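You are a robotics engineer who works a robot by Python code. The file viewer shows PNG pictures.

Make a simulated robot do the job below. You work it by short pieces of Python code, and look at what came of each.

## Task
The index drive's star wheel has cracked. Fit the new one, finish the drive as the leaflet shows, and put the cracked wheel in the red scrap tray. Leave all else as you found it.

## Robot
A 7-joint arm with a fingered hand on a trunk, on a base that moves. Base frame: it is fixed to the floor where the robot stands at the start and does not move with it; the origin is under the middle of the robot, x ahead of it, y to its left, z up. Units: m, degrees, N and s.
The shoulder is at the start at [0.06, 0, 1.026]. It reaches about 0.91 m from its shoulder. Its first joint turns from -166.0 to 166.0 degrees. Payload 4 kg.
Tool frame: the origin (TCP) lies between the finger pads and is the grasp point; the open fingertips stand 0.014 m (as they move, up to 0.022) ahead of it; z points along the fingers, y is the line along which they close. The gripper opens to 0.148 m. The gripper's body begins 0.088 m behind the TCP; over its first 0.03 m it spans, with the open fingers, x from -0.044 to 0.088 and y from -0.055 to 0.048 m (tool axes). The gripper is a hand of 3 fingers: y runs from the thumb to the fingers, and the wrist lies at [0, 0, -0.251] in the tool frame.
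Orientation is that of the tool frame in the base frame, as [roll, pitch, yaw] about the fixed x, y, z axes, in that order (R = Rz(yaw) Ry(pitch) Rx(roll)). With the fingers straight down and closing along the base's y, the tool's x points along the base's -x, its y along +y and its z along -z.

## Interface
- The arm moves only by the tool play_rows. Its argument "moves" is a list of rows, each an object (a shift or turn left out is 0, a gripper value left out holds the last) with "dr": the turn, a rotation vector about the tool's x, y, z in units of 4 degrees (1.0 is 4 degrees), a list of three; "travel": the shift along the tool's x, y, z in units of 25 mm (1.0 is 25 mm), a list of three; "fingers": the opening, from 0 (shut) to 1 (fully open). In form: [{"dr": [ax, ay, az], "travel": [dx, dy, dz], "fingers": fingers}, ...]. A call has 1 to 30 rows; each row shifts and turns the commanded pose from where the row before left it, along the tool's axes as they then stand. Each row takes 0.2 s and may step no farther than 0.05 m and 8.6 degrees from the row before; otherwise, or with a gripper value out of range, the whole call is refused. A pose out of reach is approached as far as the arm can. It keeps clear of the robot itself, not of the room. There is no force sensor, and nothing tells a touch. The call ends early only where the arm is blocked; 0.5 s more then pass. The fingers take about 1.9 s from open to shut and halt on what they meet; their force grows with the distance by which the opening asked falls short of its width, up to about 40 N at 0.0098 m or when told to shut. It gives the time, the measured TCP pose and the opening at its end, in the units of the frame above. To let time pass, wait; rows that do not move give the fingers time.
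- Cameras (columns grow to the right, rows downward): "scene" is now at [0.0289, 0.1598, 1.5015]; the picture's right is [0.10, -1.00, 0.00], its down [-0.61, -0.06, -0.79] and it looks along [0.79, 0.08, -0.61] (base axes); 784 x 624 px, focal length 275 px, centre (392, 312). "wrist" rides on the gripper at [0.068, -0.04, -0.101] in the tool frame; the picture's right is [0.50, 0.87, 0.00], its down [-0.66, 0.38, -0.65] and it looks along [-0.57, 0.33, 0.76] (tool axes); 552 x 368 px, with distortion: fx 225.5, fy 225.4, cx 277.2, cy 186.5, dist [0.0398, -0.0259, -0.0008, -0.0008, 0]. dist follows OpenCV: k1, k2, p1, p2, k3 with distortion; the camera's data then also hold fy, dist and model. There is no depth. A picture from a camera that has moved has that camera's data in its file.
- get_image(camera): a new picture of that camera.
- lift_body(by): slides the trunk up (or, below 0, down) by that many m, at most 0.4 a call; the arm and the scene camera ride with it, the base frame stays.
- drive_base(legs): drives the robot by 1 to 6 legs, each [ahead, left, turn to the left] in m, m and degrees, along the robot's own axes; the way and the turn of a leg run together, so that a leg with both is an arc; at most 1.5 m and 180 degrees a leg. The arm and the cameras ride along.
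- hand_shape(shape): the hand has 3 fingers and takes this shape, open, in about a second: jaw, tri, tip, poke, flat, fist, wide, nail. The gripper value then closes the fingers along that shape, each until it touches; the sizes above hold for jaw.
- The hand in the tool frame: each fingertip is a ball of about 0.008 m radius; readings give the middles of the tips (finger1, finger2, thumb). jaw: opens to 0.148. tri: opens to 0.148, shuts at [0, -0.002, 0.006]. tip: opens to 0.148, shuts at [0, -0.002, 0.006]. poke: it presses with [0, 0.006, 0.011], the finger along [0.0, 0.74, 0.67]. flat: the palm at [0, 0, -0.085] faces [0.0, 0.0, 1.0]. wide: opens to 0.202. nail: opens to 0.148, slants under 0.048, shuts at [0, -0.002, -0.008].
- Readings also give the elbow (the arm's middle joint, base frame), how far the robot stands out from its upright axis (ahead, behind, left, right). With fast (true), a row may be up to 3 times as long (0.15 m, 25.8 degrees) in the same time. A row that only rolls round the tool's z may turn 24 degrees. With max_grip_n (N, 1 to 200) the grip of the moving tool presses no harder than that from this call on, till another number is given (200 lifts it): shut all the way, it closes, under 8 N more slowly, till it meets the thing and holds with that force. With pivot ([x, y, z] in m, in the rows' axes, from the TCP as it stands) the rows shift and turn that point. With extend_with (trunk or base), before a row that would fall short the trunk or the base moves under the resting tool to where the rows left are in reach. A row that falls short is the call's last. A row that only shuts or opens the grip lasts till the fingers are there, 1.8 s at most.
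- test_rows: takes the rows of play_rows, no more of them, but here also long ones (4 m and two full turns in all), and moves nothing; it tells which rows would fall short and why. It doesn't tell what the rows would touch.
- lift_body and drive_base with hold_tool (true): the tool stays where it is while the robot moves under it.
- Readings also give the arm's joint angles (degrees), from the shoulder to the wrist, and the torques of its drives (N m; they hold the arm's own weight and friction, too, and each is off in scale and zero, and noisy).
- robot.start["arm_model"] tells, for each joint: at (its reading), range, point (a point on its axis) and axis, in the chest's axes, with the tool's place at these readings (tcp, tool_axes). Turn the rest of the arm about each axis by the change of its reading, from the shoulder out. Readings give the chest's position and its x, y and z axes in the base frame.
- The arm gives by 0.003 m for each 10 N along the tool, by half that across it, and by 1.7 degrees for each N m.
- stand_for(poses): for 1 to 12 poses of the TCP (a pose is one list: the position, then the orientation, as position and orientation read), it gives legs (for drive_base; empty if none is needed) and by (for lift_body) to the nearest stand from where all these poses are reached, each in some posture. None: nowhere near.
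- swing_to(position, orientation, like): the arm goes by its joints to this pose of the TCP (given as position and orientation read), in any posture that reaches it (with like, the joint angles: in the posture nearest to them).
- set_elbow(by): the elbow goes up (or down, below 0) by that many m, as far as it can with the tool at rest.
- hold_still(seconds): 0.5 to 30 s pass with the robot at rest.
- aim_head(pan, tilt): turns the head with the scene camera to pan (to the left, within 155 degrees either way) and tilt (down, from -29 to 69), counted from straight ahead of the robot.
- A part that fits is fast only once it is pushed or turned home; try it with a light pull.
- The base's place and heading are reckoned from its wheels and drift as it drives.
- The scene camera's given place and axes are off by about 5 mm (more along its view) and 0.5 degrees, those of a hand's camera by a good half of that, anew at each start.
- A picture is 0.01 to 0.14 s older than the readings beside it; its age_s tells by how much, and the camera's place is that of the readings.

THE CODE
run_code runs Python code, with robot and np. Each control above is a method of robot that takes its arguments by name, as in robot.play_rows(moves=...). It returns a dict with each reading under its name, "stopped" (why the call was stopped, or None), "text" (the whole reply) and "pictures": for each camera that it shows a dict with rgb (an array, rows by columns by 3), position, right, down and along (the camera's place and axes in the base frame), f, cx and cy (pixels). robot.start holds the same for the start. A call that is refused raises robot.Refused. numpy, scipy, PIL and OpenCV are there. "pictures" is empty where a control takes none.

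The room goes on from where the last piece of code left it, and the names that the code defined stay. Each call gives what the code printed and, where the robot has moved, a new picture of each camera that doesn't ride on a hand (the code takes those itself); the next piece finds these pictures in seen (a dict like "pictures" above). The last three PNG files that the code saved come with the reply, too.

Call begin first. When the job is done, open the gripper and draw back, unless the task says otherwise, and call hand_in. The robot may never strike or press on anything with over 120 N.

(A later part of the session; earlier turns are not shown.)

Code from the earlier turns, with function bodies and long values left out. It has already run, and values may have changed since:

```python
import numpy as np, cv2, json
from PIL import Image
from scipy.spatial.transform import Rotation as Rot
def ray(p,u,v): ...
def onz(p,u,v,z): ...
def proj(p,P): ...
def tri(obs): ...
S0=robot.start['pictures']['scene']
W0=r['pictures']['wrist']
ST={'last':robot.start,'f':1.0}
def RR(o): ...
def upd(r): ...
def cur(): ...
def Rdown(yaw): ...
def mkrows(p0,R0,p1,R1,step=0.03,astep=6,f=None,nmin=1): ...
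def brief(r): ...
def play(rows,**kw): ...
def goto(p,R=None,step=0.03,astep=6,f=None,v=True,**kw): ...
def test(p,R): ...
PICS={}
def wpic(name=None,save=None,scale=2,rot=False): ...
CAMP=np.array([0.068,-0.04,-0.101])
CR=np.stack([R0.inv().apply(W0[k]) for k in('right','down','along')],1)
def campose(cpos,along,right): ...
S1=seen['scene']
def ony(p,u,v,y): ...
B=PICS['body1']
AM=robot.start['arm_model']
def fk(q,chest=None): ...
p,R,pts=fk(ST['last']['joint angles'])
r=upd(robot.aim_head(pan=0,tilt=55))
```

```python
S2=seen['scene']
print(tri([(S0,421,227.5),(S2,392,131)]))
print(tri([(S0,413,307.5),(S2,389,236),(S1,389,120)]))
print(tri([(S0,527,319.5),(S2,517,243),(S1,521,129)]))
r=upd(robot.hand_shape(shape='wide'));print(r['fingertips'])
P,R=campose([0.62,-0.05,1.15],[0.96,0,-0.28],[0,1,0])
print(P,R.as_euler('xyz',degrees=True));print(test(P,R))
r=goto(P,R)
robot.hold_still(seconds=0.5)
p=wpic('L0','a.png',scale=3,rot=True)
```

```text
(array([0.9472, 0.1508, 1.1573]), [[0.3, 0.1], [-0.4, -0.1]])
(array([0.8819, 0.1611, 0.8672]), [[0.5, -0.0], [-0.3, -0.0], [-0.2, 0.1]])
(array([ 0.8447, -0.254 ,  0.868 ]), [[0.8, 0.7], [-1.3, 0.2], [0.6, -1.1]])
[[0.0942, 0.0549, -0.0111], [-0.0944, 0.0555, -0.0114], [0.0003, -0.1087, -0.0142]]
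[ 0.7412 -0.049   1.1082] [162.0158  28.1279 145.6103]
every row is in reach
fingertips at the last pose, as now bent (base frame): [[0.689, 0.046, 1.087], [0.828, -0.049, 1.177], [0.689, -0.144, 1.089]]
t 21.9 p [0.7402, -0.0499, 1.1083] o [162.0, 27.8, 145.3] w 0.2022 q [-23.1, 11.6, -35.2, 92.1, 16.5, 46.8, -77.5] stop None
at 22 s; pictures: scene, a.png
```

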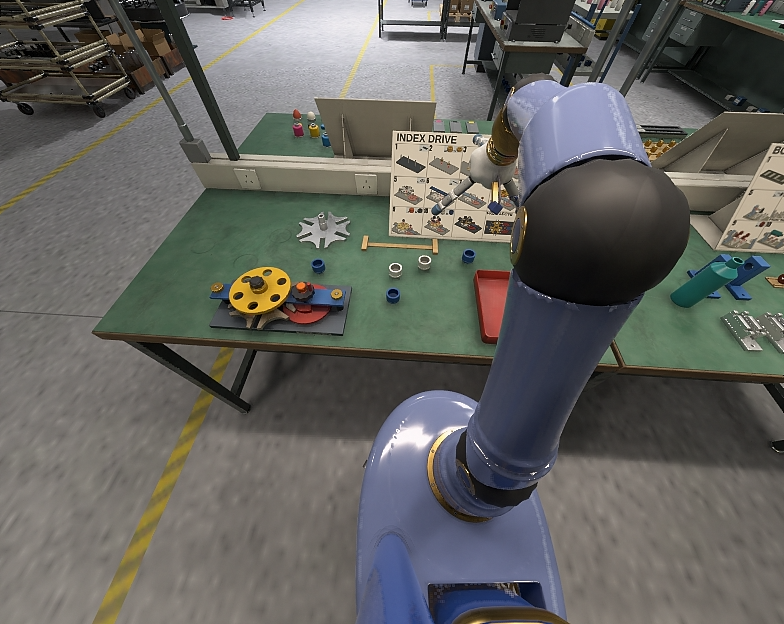

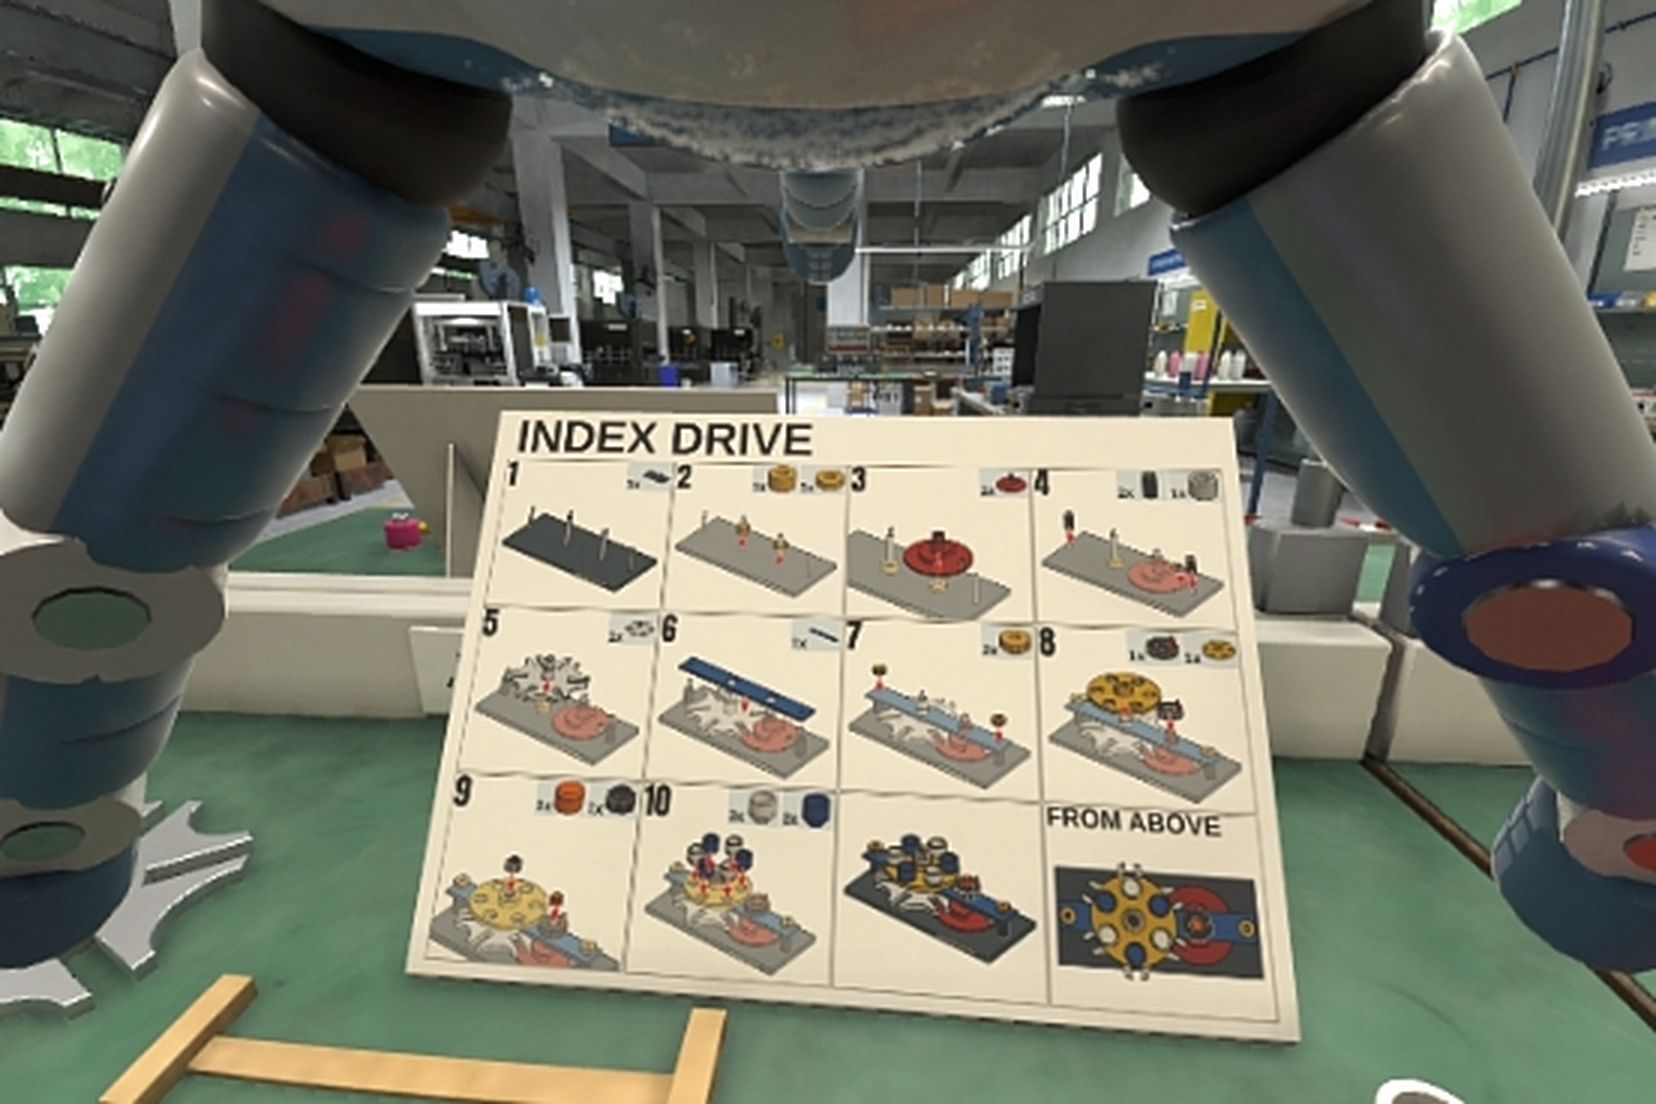

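```python
L0=PICS['L0']
def rp(u,v,s=3): return 552-u/s-0.5, 368-v/s-0.5
print(tri([(S0,421,227.5),(S2,392,131),(L0,*rp(501,411))]))
print(tri([(S0,413,307.5),(S2,389,236),(S1,389,120),(L0,*rp(406,972))]))
print(tri([(S0,527,319.5),(S2,517,243),(S1,521,129),(L0,*rp(1300,1042))]))
print(tri([(S0,540,236),(L0,*rp(1233,418))]))
LBL=np.array([0.882,0.161,0.867]);LBR=np.array([0.845,-0.254,0.867]);LTL=np.array([0.947,0.152,1.157])
ex=(LBR-LBL);LW=np.linalg.norm(ex);ex/=LW;ey=LTL-LBL;ey-=ex*(ey@ex);LH=np.linalg.norm(ey);ey/=LH;nl=np.cross(ey,ex);print(LW,LH,nl)
if nl[0]<0:nl=-nl
def leafpose(a,b,d=0.175,tilt=22):
    T=LBL+ex*a+ey*b
    al=nl*np.cos(np.radians(tilt))+ey*np.sin(np.radians(tilt))
    return campose(T-nl*d,al,-ex)
tips=np.array([[0.0942, 0.0549, -0.0111], [-0.0944, 0.0555, -0.0114], [0.0003, -0.1087, -0.0142]])
for a,b in[(0.1,0.2),(0.3,0.2),(0.1,0.07),(0.32,0.07)]:
    P,R=leafpose(a,b);tp=P+R.apply(tips)
    print(P,R.as_euler('xyz',degrees=True),(LBL-tp)@nl,tp[:,2],(P+R.apply(CAMP))[2],(P+R.apply([0,0,-0.251])));print(test(P,R)[:100])
```

```text
(array([1.0593, 0.1511, 1.1123]), [[-0.1, 0.8], [-0.5, 0.0], [-1.0, 1.7]])
(array([0.8926, 0.1602, 0.8564]), [[0.6, 0.6], [-0.0, 0.4], [0.1, 1.2], [0.9, 5.3]])
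(array([ 0.8368, -0.249 ,  0.8733]), [[0.4, 0.8], [-1.6, 0.5], [0.2, -1.1], [-2.4, 1.7]])
(array([ 1.0239, -0.2813,  1.1097]), [[1.5, 1.1], [3.7, 1.8]])
0.4166461328273671 0.2973143288368164 [ 0.9715 -0.0866 -0.2204]
[0.8739 0.0623 1.1152] [140.8376  47.648  127.2261] [0.0821 0.0296 0.0848] [1.0747 1.2145 1.0761] 1.1006581809683775 [0.6607 0.0809 1.2463]
every row is in reach
fingertips at the last pose, as now bent (base frame): [[0.844, 0.162, 1.074],
[ 0.8562 -0.1369  1.1152] [140.8376  47.648  127.2261] [0.0821 0.0296 0.0848] [1.0747 1.2145 1.0761] 1.1006581809683775 [ 0.6429 -0.1183  1.2463]
every row is in reach
fingertips at the last pose, as now bent (base frame): [[0.827, -0.038, 1.075]
[0.8454 0.0648 0.9884] [140.8376  47.648  127.2261] [0.0821 0.0296 0.0848] [0.9479 1.0877 0.9493] 0.9738563542703713 [0.6322 0.0835 1.1195]
every row is in reach
fingertips at the last pose, as now bent (base frame): [[0.816, 0.164, 0.947],
[ 0.8258 -0.1543  0.9884] [140.8376  47.648  127.2261] [0.0821 0.0296 0.0848] [0.9479 1.0877 0.9493] 0.9738563542703713 [ 0.6126 -0.1357  1.1195]
every row is in reach
fingertips at the last pose, as now bent (base frame): [[0.798, -0.055, 0.948]
at 22 s; pictures: scene
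```

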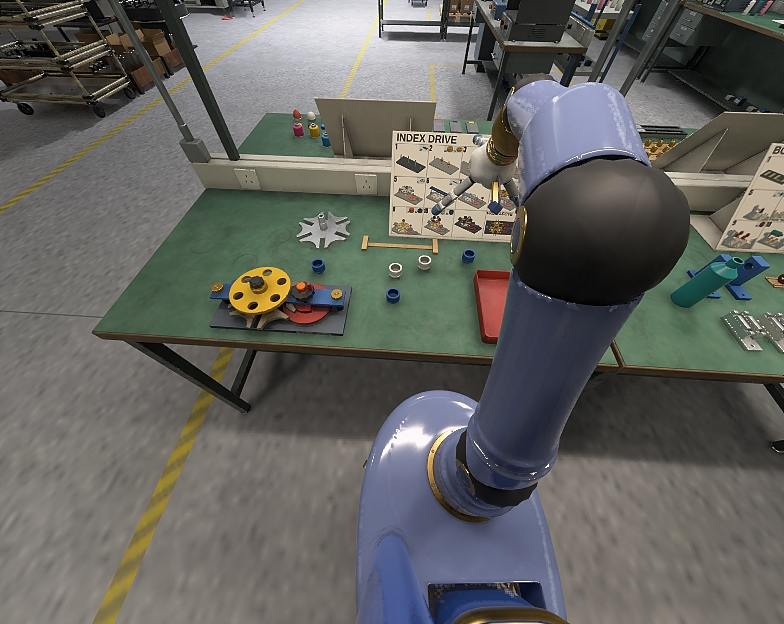

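```python
LBL=np.array([0.885,0.161,0.862]);LBR=np.array([0.845,-0.254,0.862]);LTL=np.array([1.055,0.148,1.112])
ex=(LBR-LBL);LW=np.linalg.norm(ex);ex/=LW;ey=LTL-LBL;ey-=ex*(ey@ex);LH=np.linalg.norm(ey);ey/=LH;nl=np.cross(ey,ex)
if nl[0]<0:nl=-nl
print(LW,LH,nl)
def settle(t=0.5):
    return upd(robot.hold_still(seconds=t))
for i,(a,b) in enumerate([(0.11,0.19),(0.3,0.19),(0.31,0.075),(0.13,0.075)]):
    P,R=leafpose(a,b,0.185,20);tp=P+R.apply(tips)
    print(P,(LBL-tp)@nl,tp[:,2]);t=test(P,R);print(t[:100])
    if t.startswith('every'):
        goto(P,R);settle();wpic('L%d'%(i+1))
def rect(p,a0,a1,b0,b1,s=5000):
    A,Bb=np.meshgrid(np.arange(a0,a1,1/s),np.arange(b1,b0,-1/s))
    X=LBL+A.reshape(-1,1)*ex+Bb.reshape(-1,1)*ey
    uv=proj(p,X).astype(np.float32).reshape(*A.shape,2)
    return cv2.remap(p['rgb'],uv[...,0],uv[...,1],cv2.INTER_CUBIC)
for n,f,bx in[('L1','a.png',(0,0.23,0.09,0.3)),('L2','b.png',(0.19,0.42,0.09,0.3))]:
    if n in PICS: Image.fromarray(rect(PICS[n],*bx,s=6000)).save(f)
```

```text
0.41692325432865945 0.30258493618664517 [ 0.8224 -0.0793 -0.5634]
[0.9509 0.0451 1.0856] [0.0924 0.0345 0.095 ] [1.0637 1.1577 1.066 ]
would fall short: row 3 (row 3: the arm is stretched; short by 0.011 m and 0.0 degrees; the last pos
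[ 0.9327 -0.144   1.0856] [0.0924 0.0345 0.095 ] [1.0637 1.1577 1.066 ]
would fall short: row 3 (row 3: the arm is stretched; short by 0.003 m and 0.0 degrees; the last pos
[ 0.8672 -0.1478  0.9906] [0.0924 0.0345 0.095 ] [0.9687 1.0627 0.971 ]
every row is in reach
fingertips at the last pose, as now bent (base frame): [[0.827, -0.047, 0.969]
t 24.4 p [0.8706, -0.1467, 0.9914] o [160.4, 29.8, 139.9] w 0.2022 q [-2.7, 40.3, -28.6, 71.9, 37.7, 40.6, -91.8] stop None
[0.8845 0.0314 0.9906] [0.0924 0.0345 0.095 ] [0.9687 1.0627 0.971 ]
every row is in reach
fingertips at the last pose, as now bent (base frame): [[0.842, 0.131, 0.968],
t 26.5 p [0.8847, 0.0301, 0.9887] o [160.9, 30.1, 139.4] w 0.2022 q [-26.3, 42.1, -37.1, 72.4, 29.4, 38.3, -67.9] stop None
at 27 s; pictures: scene
```

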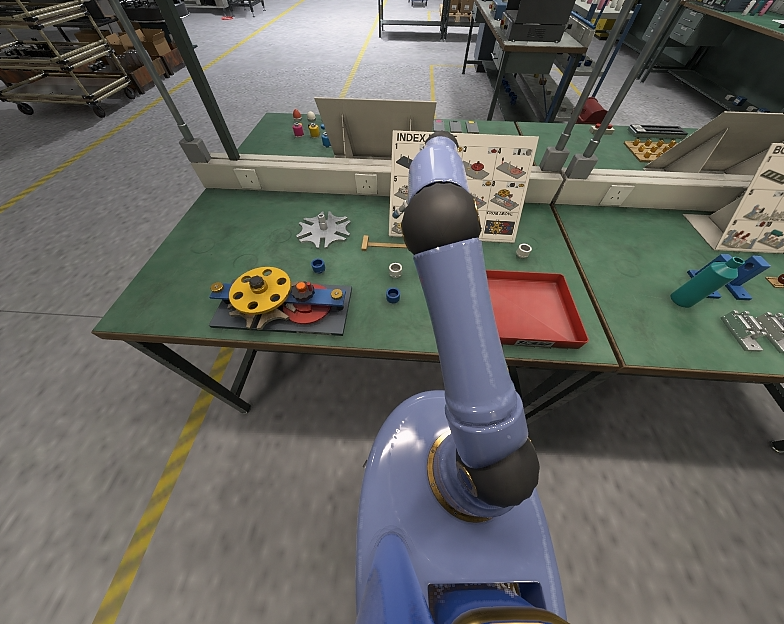

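```python
Image.fromarray(rect(PICS['L4'],0,0.25,0.0,0.21,s=6000)).save('a.png')
Image.fromarray(rect(PICS['L3'],0.18,0.43,0.0,0.21,s=6000)).save('b.png')
```

```text
at 27 s; pictures: a.png, b.png
```

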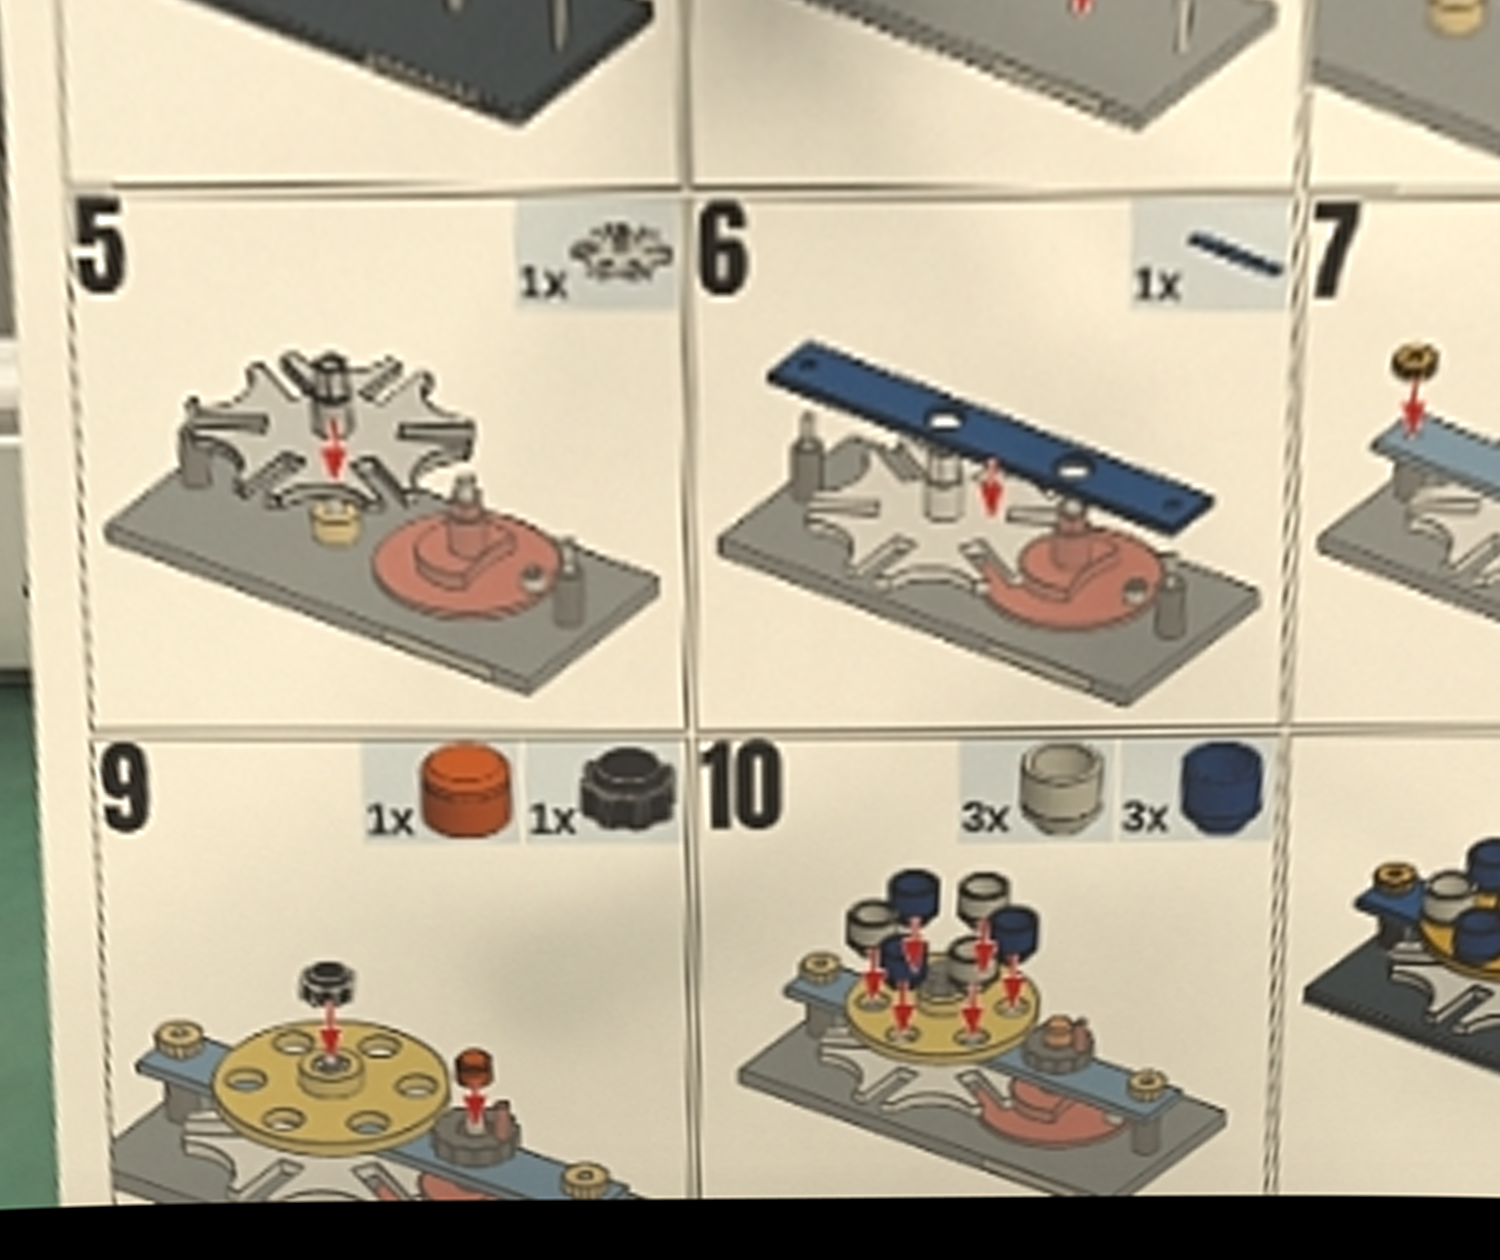

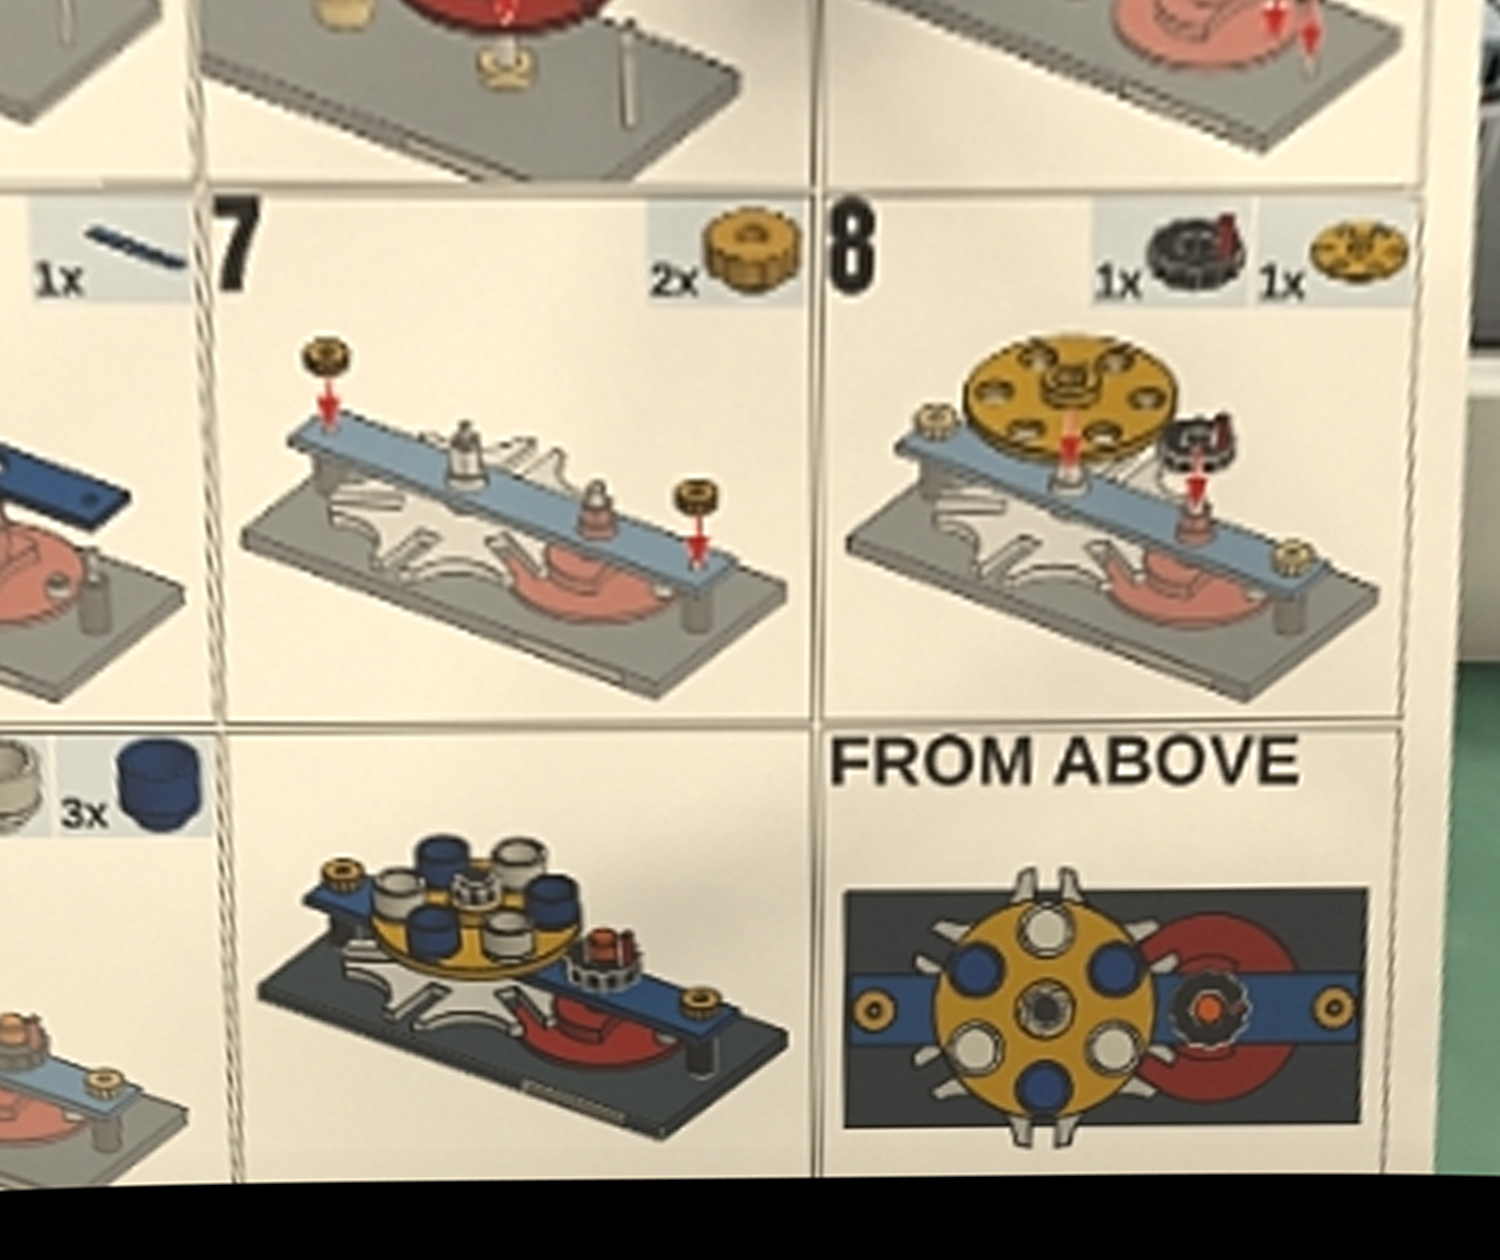

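```python
for n,(a,b) in [('L1',(0.12,0.18)),('L2',(0.3,0.185))]:
    P,R=leafpose(a,b,0.195,24);tp=P+R.apply(tips)
    print(P,(LBL-tp)@nl,tp[:,2]);t=test(P,R);print(t[:100])
    if t.startswith('every'):
        goto(P,R);settle();wpic(n)
for n,f,bx in[('L1','a.png',(0,0.23,0.16,0.3)),('L2','b.png',(0.19,0.42,0.16,0.3))]:
    if n in PICS: Image.fromarray(rect(PICS[n],*bx,s=7000)).save(f)
```

```text
[0.9384 0.0363 1.0916] [0.102  0.0549 0.1047] [1.0662 1.1693 1.0684]
every row is in reach
fingertips at the last pose, as now bent (base frame): [[0.898, 0.137, 1.068],
t 28.3 p [0.9395, 0.037, 1.093] o [158.5, 32.7, 138.1] w 0.2022 q [-16.7, 51.5, -37.5, 35.8, 27.8, 59.7, -58.7] stop None
[ 0.924  -0.1432  1.0958] [0.102  0.0549 0.1047] [1.0703 1.1735 1.0725]
every row is in reach
fingertips at the last pose, as now bent (base frame): [[0.882, -0.044, 1.07],
t 30.6 p [0.9213, -0.1427, 1.0929] o [157.5, 32.7, 137.7] w 0.2022 q [1.3, 48.1, -31.4, 41.0, 35.2, 57.7, -79.0] stop None
at 31 s; pictures: scene, a.png, b.png
```

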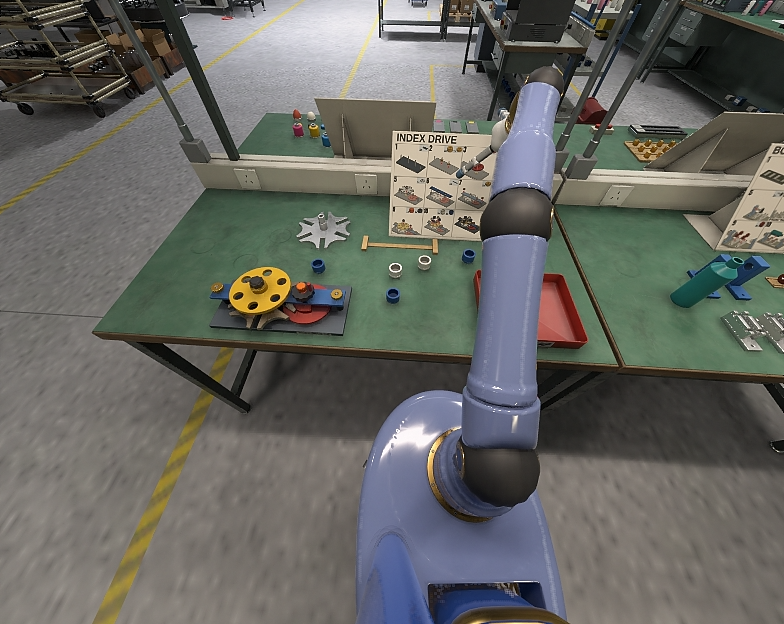

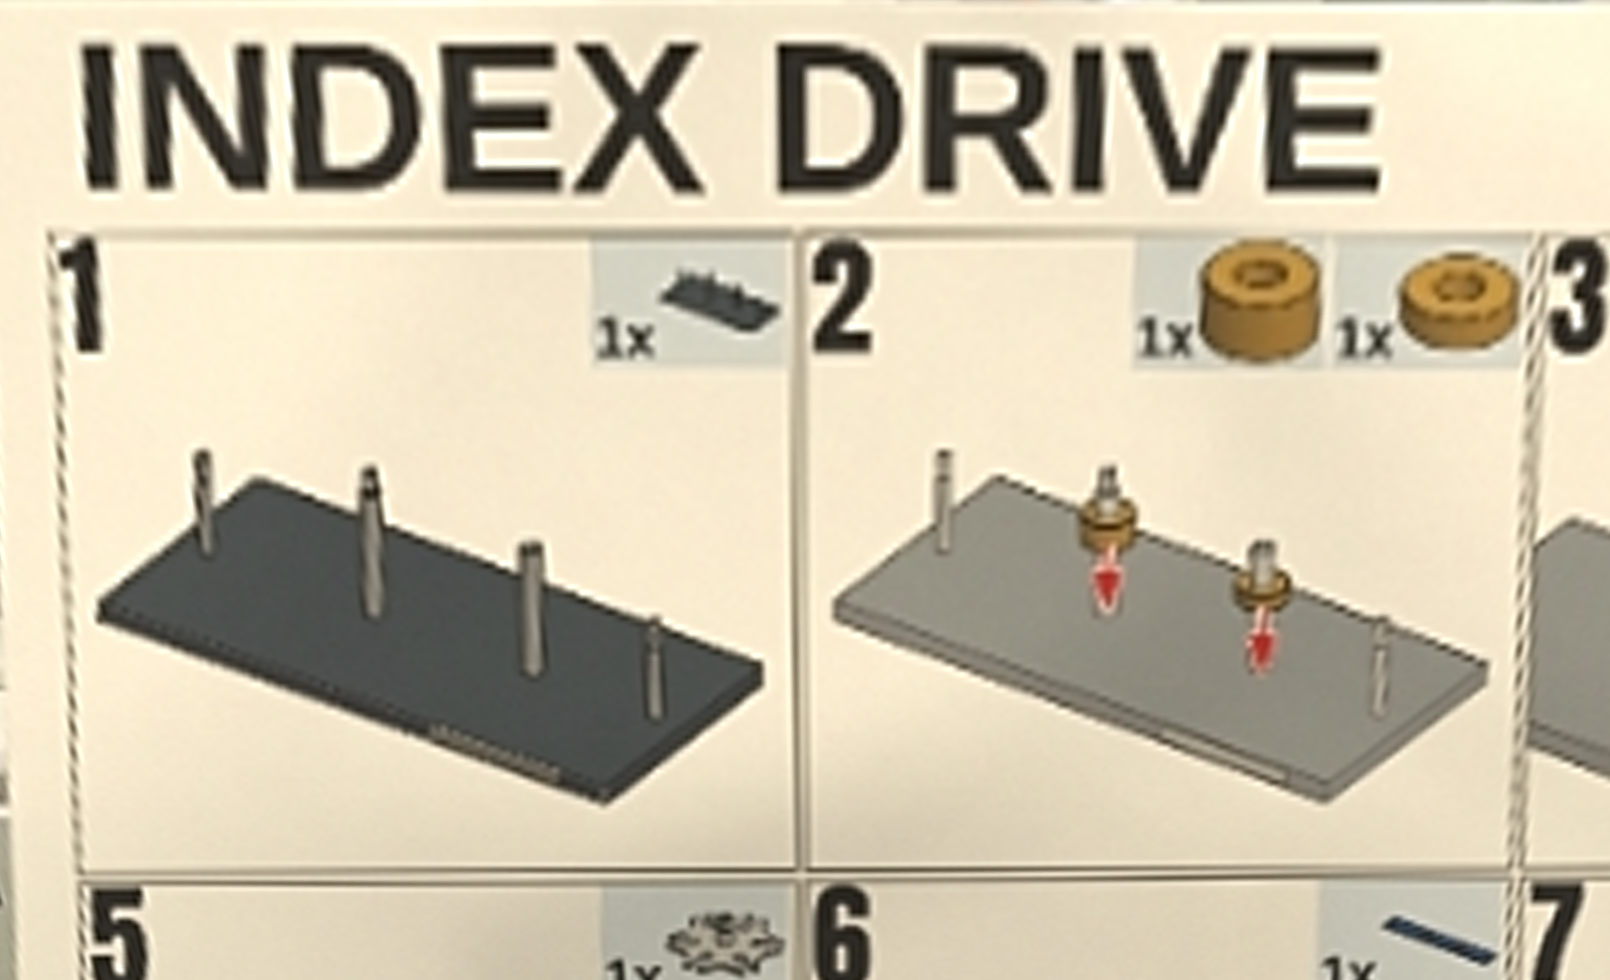

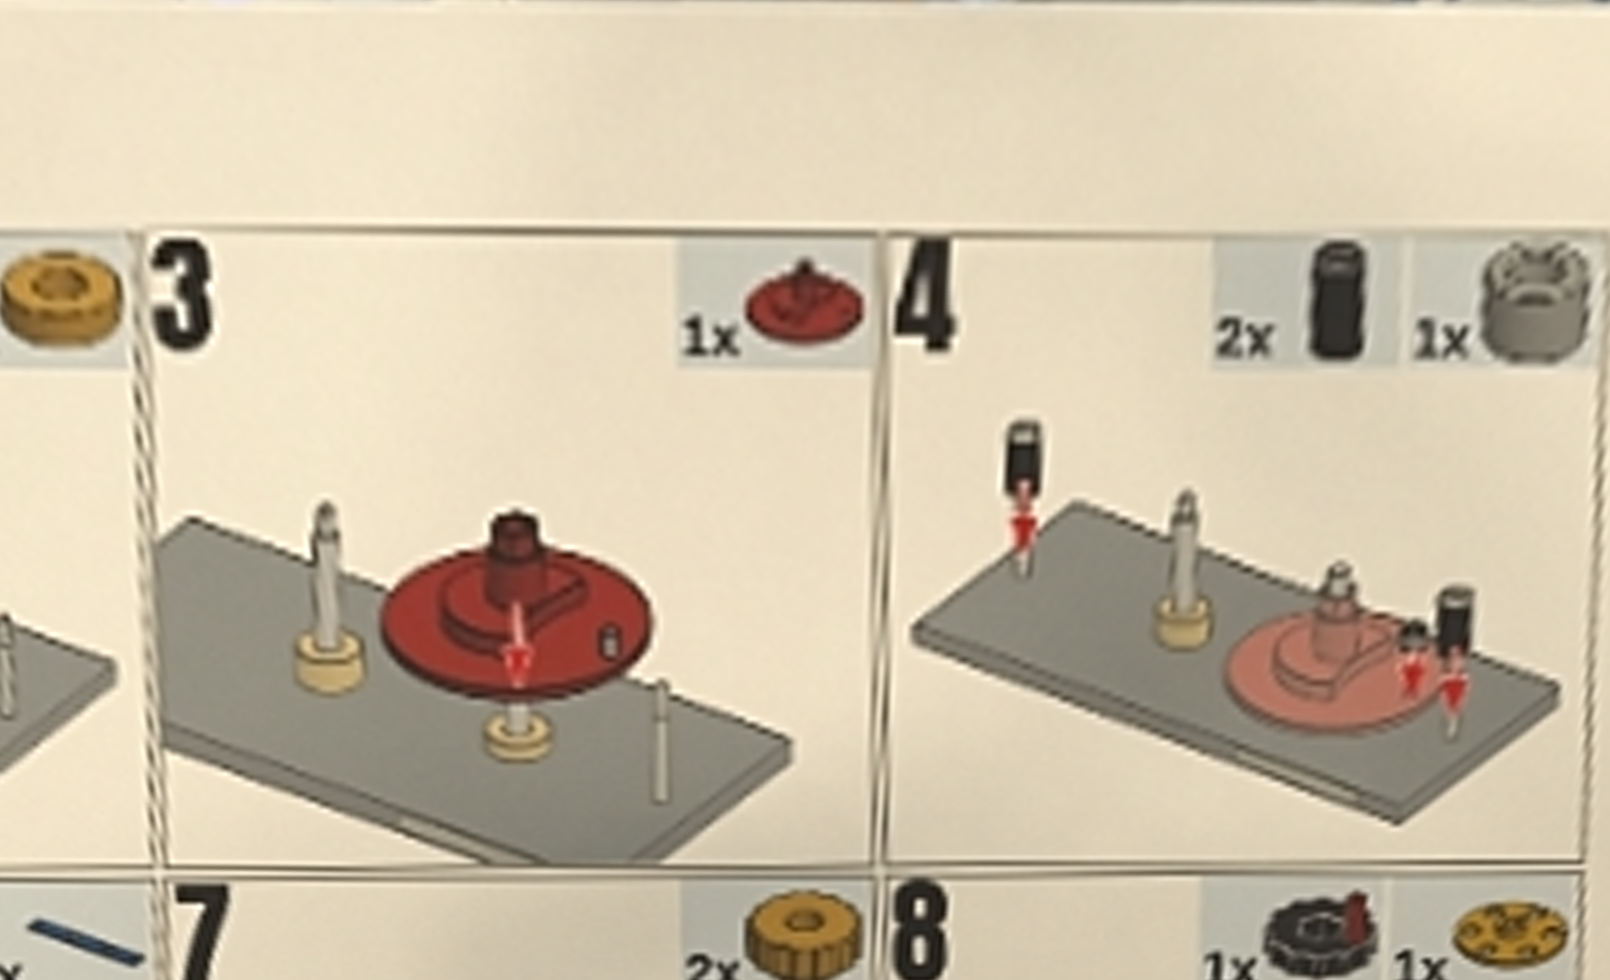

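```python
for n in ['L0','L1','L2','L3','L4','body1','body2']:
    p=PICS[n];p0,R0=p['tcp']
    C=np.stack([R0.inv().apply(p[k]) for k in('right','down','along')],1)
    print(n,R0.inv().apply(p['position']-p0),np.degrees(Rot.from_matrix(C@CR.T).as_rotvec()))
goto([0.75,-0.1,1.15],RR([165,20,145]))
goto([0.55,0.0,1.13],Rdown(150))
r=upd(robot.drive_base(legs=[[0.0,0.36,0]]));print(r['text'])
```

```text
L0 [ 0.0667 -0.0389 -0.0987] [-0.2154 -0.0688 -0.221 ]
L1 [ 0.0695 -0.0402 -0.1004] [-0.1492 -0.0421 -0.1109]
L2 [ 0.069  -0.039  -0.1006] [-0.1584  0.0238 -0.1673]
L3 [ 0.0691 -0.039  -0.1009] [-0.0405  0.0247 -0.1562]
L4 [ 0.0686 -0.0388 -0.1019] [-0.1623  0.0351 -0.1371]
body1 [ 0.0692 -0.0382 -0.1008] [-0.073   0.0079  0.0403]
body2 [ 0.0678 -0.0415 -0.1012] [-0.094  -0.0959 -0.0661]
t 32.9 p [0.7511, -0.1005, 1.1523] o [165.2, 20.0, 145.3] w 0.2022 q [-11.2, 21.8, -35.9, 68.8, 23.4, 70.7, -81.6] stop None
t 34.9 p [0.5496, 0.0005, 1.128] o [180.0, 0.4, 149.9] w 0.2022 q [-30.2, -1.0, -29.4, 94.3, -0.7, 86.1, -59.3] stop None
time: 37.7
position: [0.5504, 0.3615, 1.1284]
orientation: [-180.0, 0.3, 150.1]
grip_width: 0.2022
shape: wide
fingertips: [[0.0943, 0.0544, -0.0122], [-0.0943, 0.0554, -0.0118], [0.0003, -0.1087, -0.0142]]
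joint angles: [-30.1, -0.8, -29.5, 94.2, -0.6, 86.3, -59.5]
joint torques: [-0.19, -7.14, 0.47, -6.5, 0.07, -0.01, -0.01]
elbow: [0.2261, 0.3604, 1.3624]
trunk travel left (down, up): [-0.461, 0.129]
robot x, y, heading: [0.1297, 0.36, -0.1]
stands out: [0.54, 0.301, 0.328, 0.307]
chest position: [0.1309, 0.3628, 1.0246]
chest axes: [[1.0, -0.0028, 0.0], [0.0028, 1.0, 0.0006], [0.0, -0.0006, 1.0]]
head pan, tilt: [0.0, 55.0]
at 38 s; pictures: scene
```

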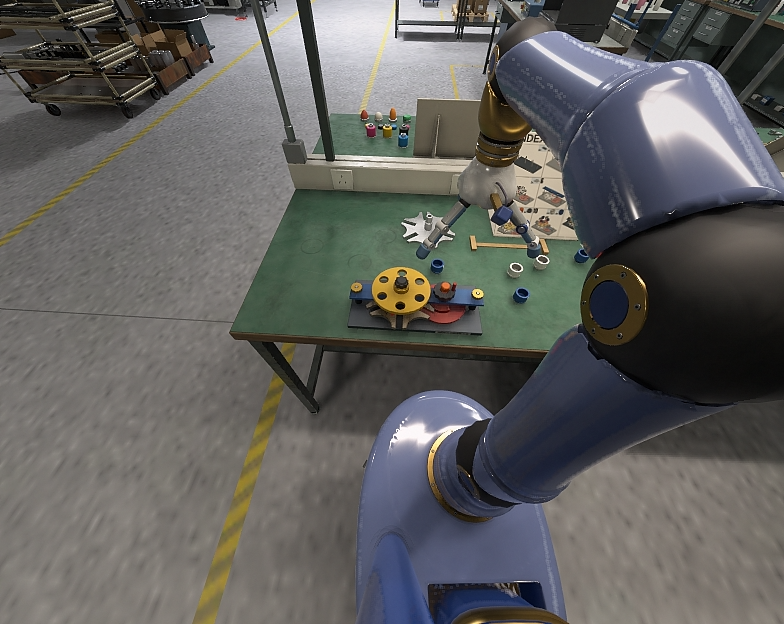

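```python
S3=seen['scene']
print(onz(S3,300,341,0.862),onz(S3,450,350,0.862),onz(S3,440,391,0.80))
r=upd(robot.drive_base(legs=[[0.035,0.0,0]]));print(r['robot x, y, heading'],r['stopped'])
def lookpose(T,d,yaw,tilt,off=20):
    # camera at distance d from T; sight line has heading yaw and is tilt deg off the vertical; T appears off deg above picture centre
    y=np.radians(yaw);h=np.array([np.cos(y),np.sin(y),0]);t=np.radians(tilt)
    s=h*np.sin(t)+np.array([0,0,-np.cos(t)])
    t2=np.radians(tilt+off);al=h*np.sin(t2)+np.array([0,0,-np.cos(t2)])
    return campose(np.array(T)-s*d,al,[-h[1],h[0],0])
for n,T,d,yaw,tilt in [('D0',[0.6,0.45,0.9],0.28,0,0),('D1',[0.6,0.45,0.9],0.26,0,25)]:
    P,R=lookpose(T,d,yaw,tilt,12);print(P,R.as_euler('xyz',degrees=True));t=test(P,R);print(t)
    if t.startswith('every'):
        goto(P,R);settle();wpic(n,'a.png' if n=='D0' else 'b.png',3,True)
```

```text
[0.4866 0.7464 0.862 ] [0.4599 0.3692 0.862 ] [0.3778 0.3936 0.8   ]
[0.1659, 0.3634, -0.2] None
[0.6206 0.451  1.0535] [-164.7833  -24.6954  146.7526]
every row is in reach
fingertips at the last pose, as now bent (base frame): [[0.579, 0.546, 1.091], [0.724, 0.451, 1.012], [0.58, 0.357, 1.092]]
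t 40.1 p [0.6223, 0.4506, 1.0531] o [-164.5, -24.7, 146.8] w 0.2022 q [-25.6, 31.6, -25.4, 71.3, 13.6, 108.7, -59.1] stop None
[0.5622 0.451  1.0297] [-178.2033   -3.2983  150.0702]
every row is in reach
fingertips at the last pose, as now bent (base frame): [[0.507, 0.547, 1.047], [0.671, 0.452, 1.035], [0.508, 0.357, 1.048]]
t 42.1 p [0.5612, 0.4513, 1.031] o [-178.2, -3.5, 149.9] w 0.2022 q [-38.1, 1.9, -24.6, 109.0, 1.9, 73.1, -47.3] stop None
at 43 s; pictures: scene, a.png, b.png
```

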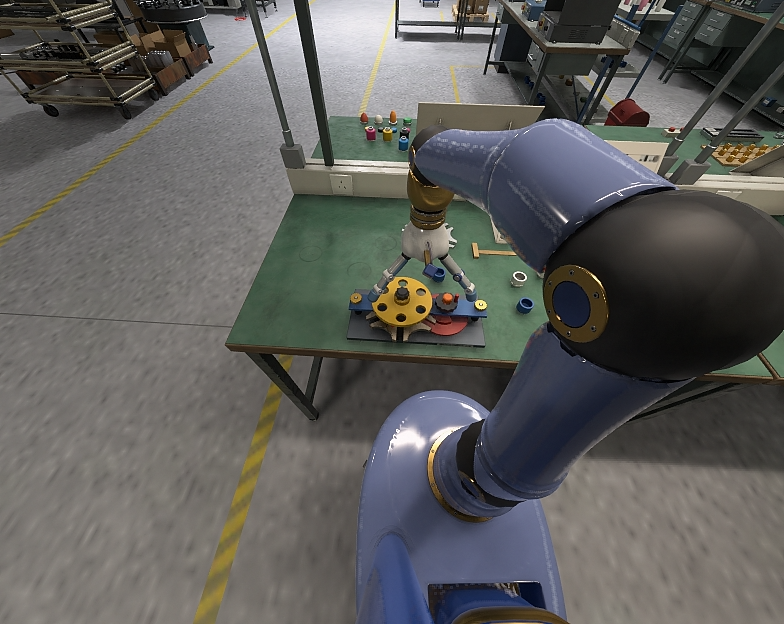

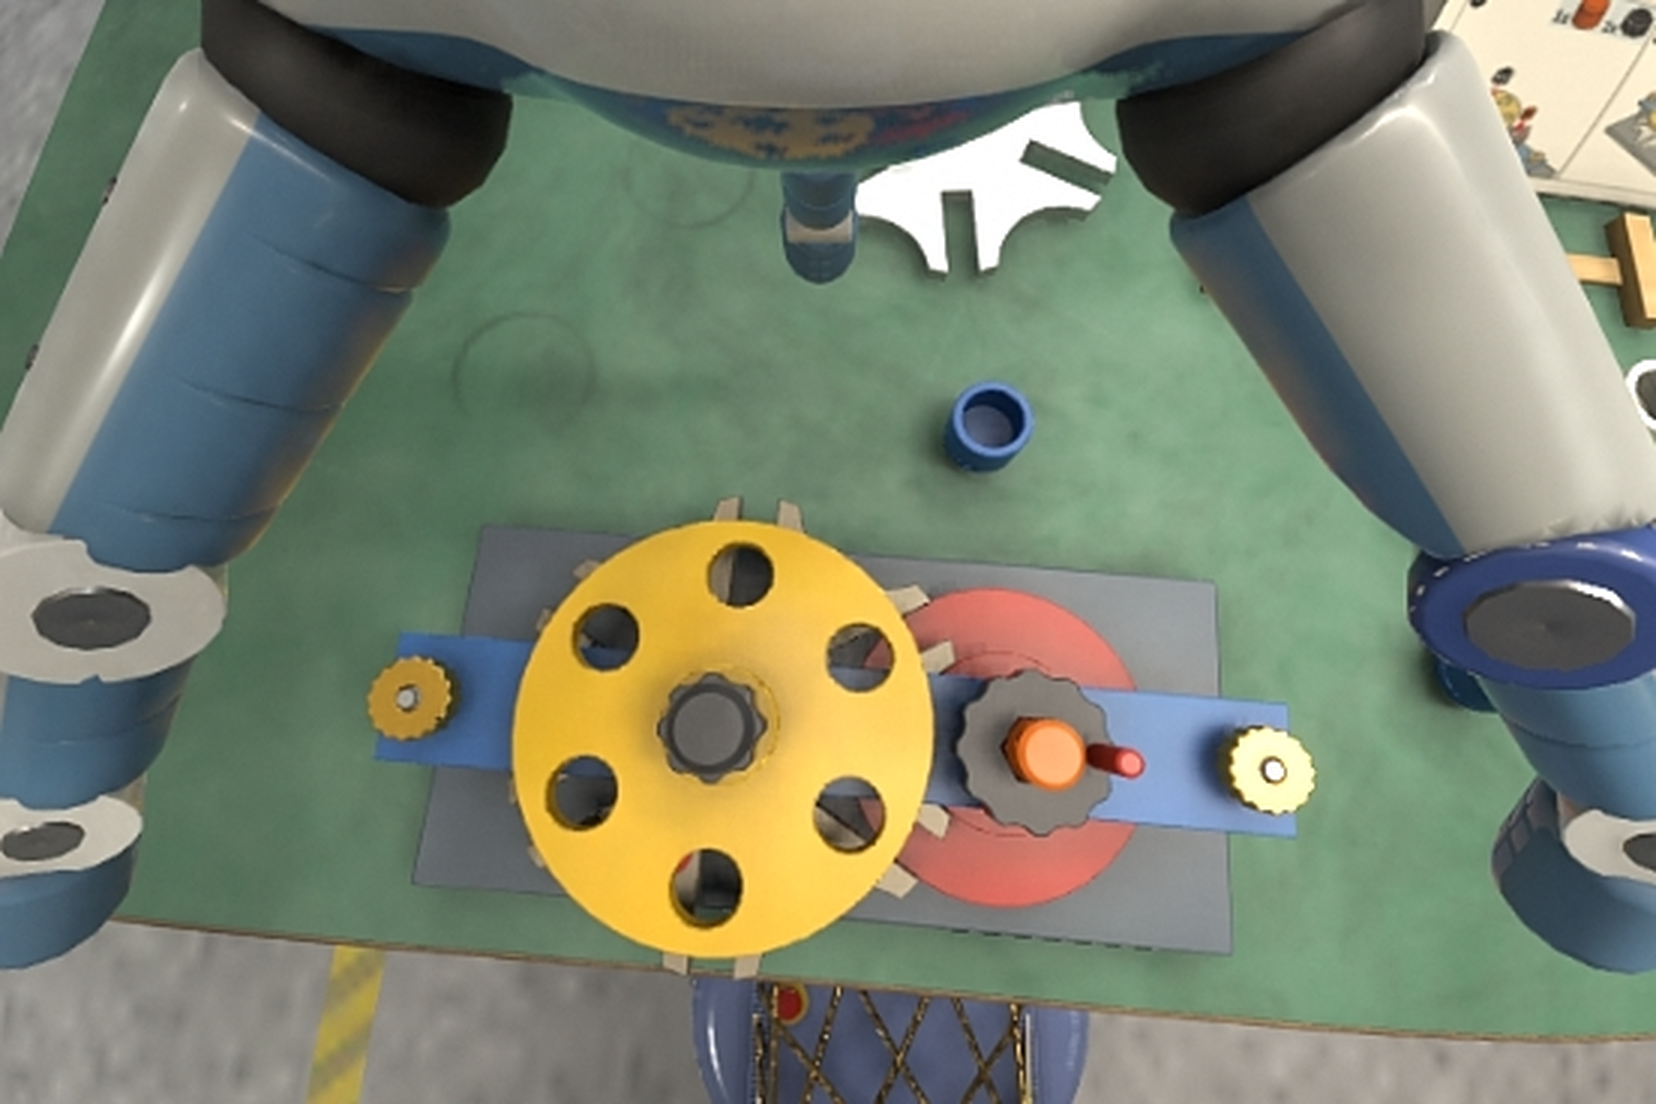

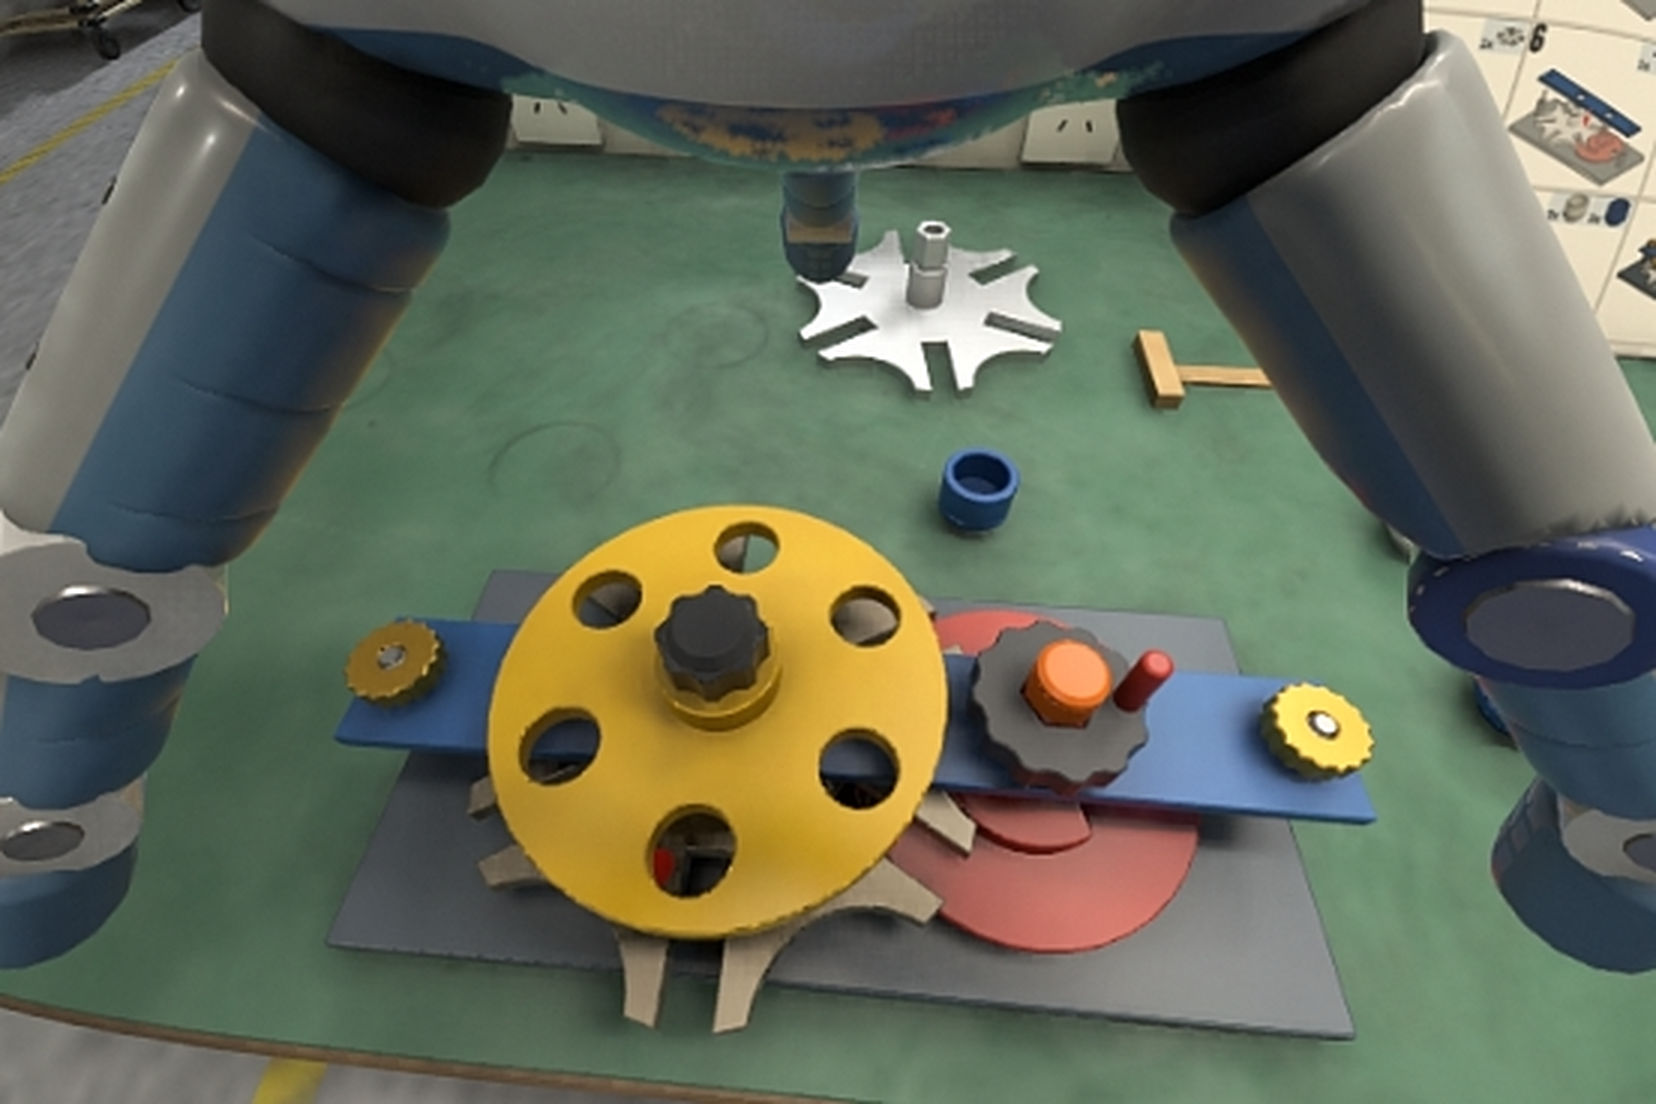

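```python
def view(n,T,d,yaw,tilt,off=12,save=None,zmin=0.975):
    P,R=lookpose(T,d,yaw,tilt,off)
    tp=P+R.apply(np.array(ST['last']['fingertips']))
    if tp[:,2].min()<zmin: print(n,'too low',tp[:,2]);return
    t=test(P,R)
    if not t.startswith('every'): print(n,t[:150]);return
    goto(P,R,astep=8,step=0.04);settle();return wpic(n,save,3,True)
view('D2',[0.6,0.45,0.9],0.26,60,30)
view('D3',[0.6,0.45,0.9],0.28,80,5)
view('D4',[0.6,0.45,0.9],0.32,20,15)
view('D5',[0.6,0.45,0.9],0.26,-45,30,save='a.png')
view('D6',[0.6,0.45,0.9],0.28,-90,10)
view('D7',[0.6,0.47,0.9],0.28,-90,45,save='b.png')
view('D8',[0.6,0.45,0.9],0.27,-140,25)
view('D9',[0.6,0.45,0.9],0.26,-180,35,save='c.png')
```

```text
t 44.6 p [0.576, 0.4078, 1.0259] o [179.1, 1.2, -149.8] w 0.2022 q [-32.9, -0.6, -26.2, 112.4, 1.1, 67.4, -114.1] stop None
t 46.6 p [0.5983, 0.4569, 1.0536] o [-167.8, -20.6, -132.0] w 0.2022 q [-45.0, 14.5, -22.3, 93.6, -14.4, 86.3, -115.2] stop None
t 49.1 p [0.5716, 0.4422, 1.0933] o [-172.9, -11.7, 169.4] w 0.2022 q [-39.9, 9.7, -29.8, 90.8, 2.1, 94.2, -70.5] stop None
t 51.8 p [0.5664, 0.4861, 1.0248] o [179.4, 1.0, 105.1] w 0.2022 q [-47.4, 1.3, -27.2, 110.4, -0.5, 67.9, 5.0] stop None
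t 54.1 p [0.5993, 0.4553, 1.0565] o [-170.5, -16.5, 58.7] w 0.2022 q [-35.7, 3.5, -35.6, 105.5, 22.1, 72.6, 23.2] stop None
t 56.0 p [0.601, 0.5642, 1.0222] o [171.5, 14.4, 58.8] w 0.2022 q [-59.7, 21.3, -30.8, 89.7, -3.8, 80.1, 60.8] stop None
t 58.3 p [0.6343, 0.4746, 1.0386] o [-178.2, -3.2, 9.9] w 0.2022 q [-49.9, 11.4, -40.8, 98.8, 9.9, 69.7, 86.6] stop None
t 60.4 p [0.6594, 0.4496, 1.0217] o [176.5, 5.4, -29.9] w 0.2022 q [-45.4, 26.0, -48.0, 87.1, 18.8, 82.1, 115.2] stop None
at 61 s; pictures: scene, a.png, b.png, c.png
```

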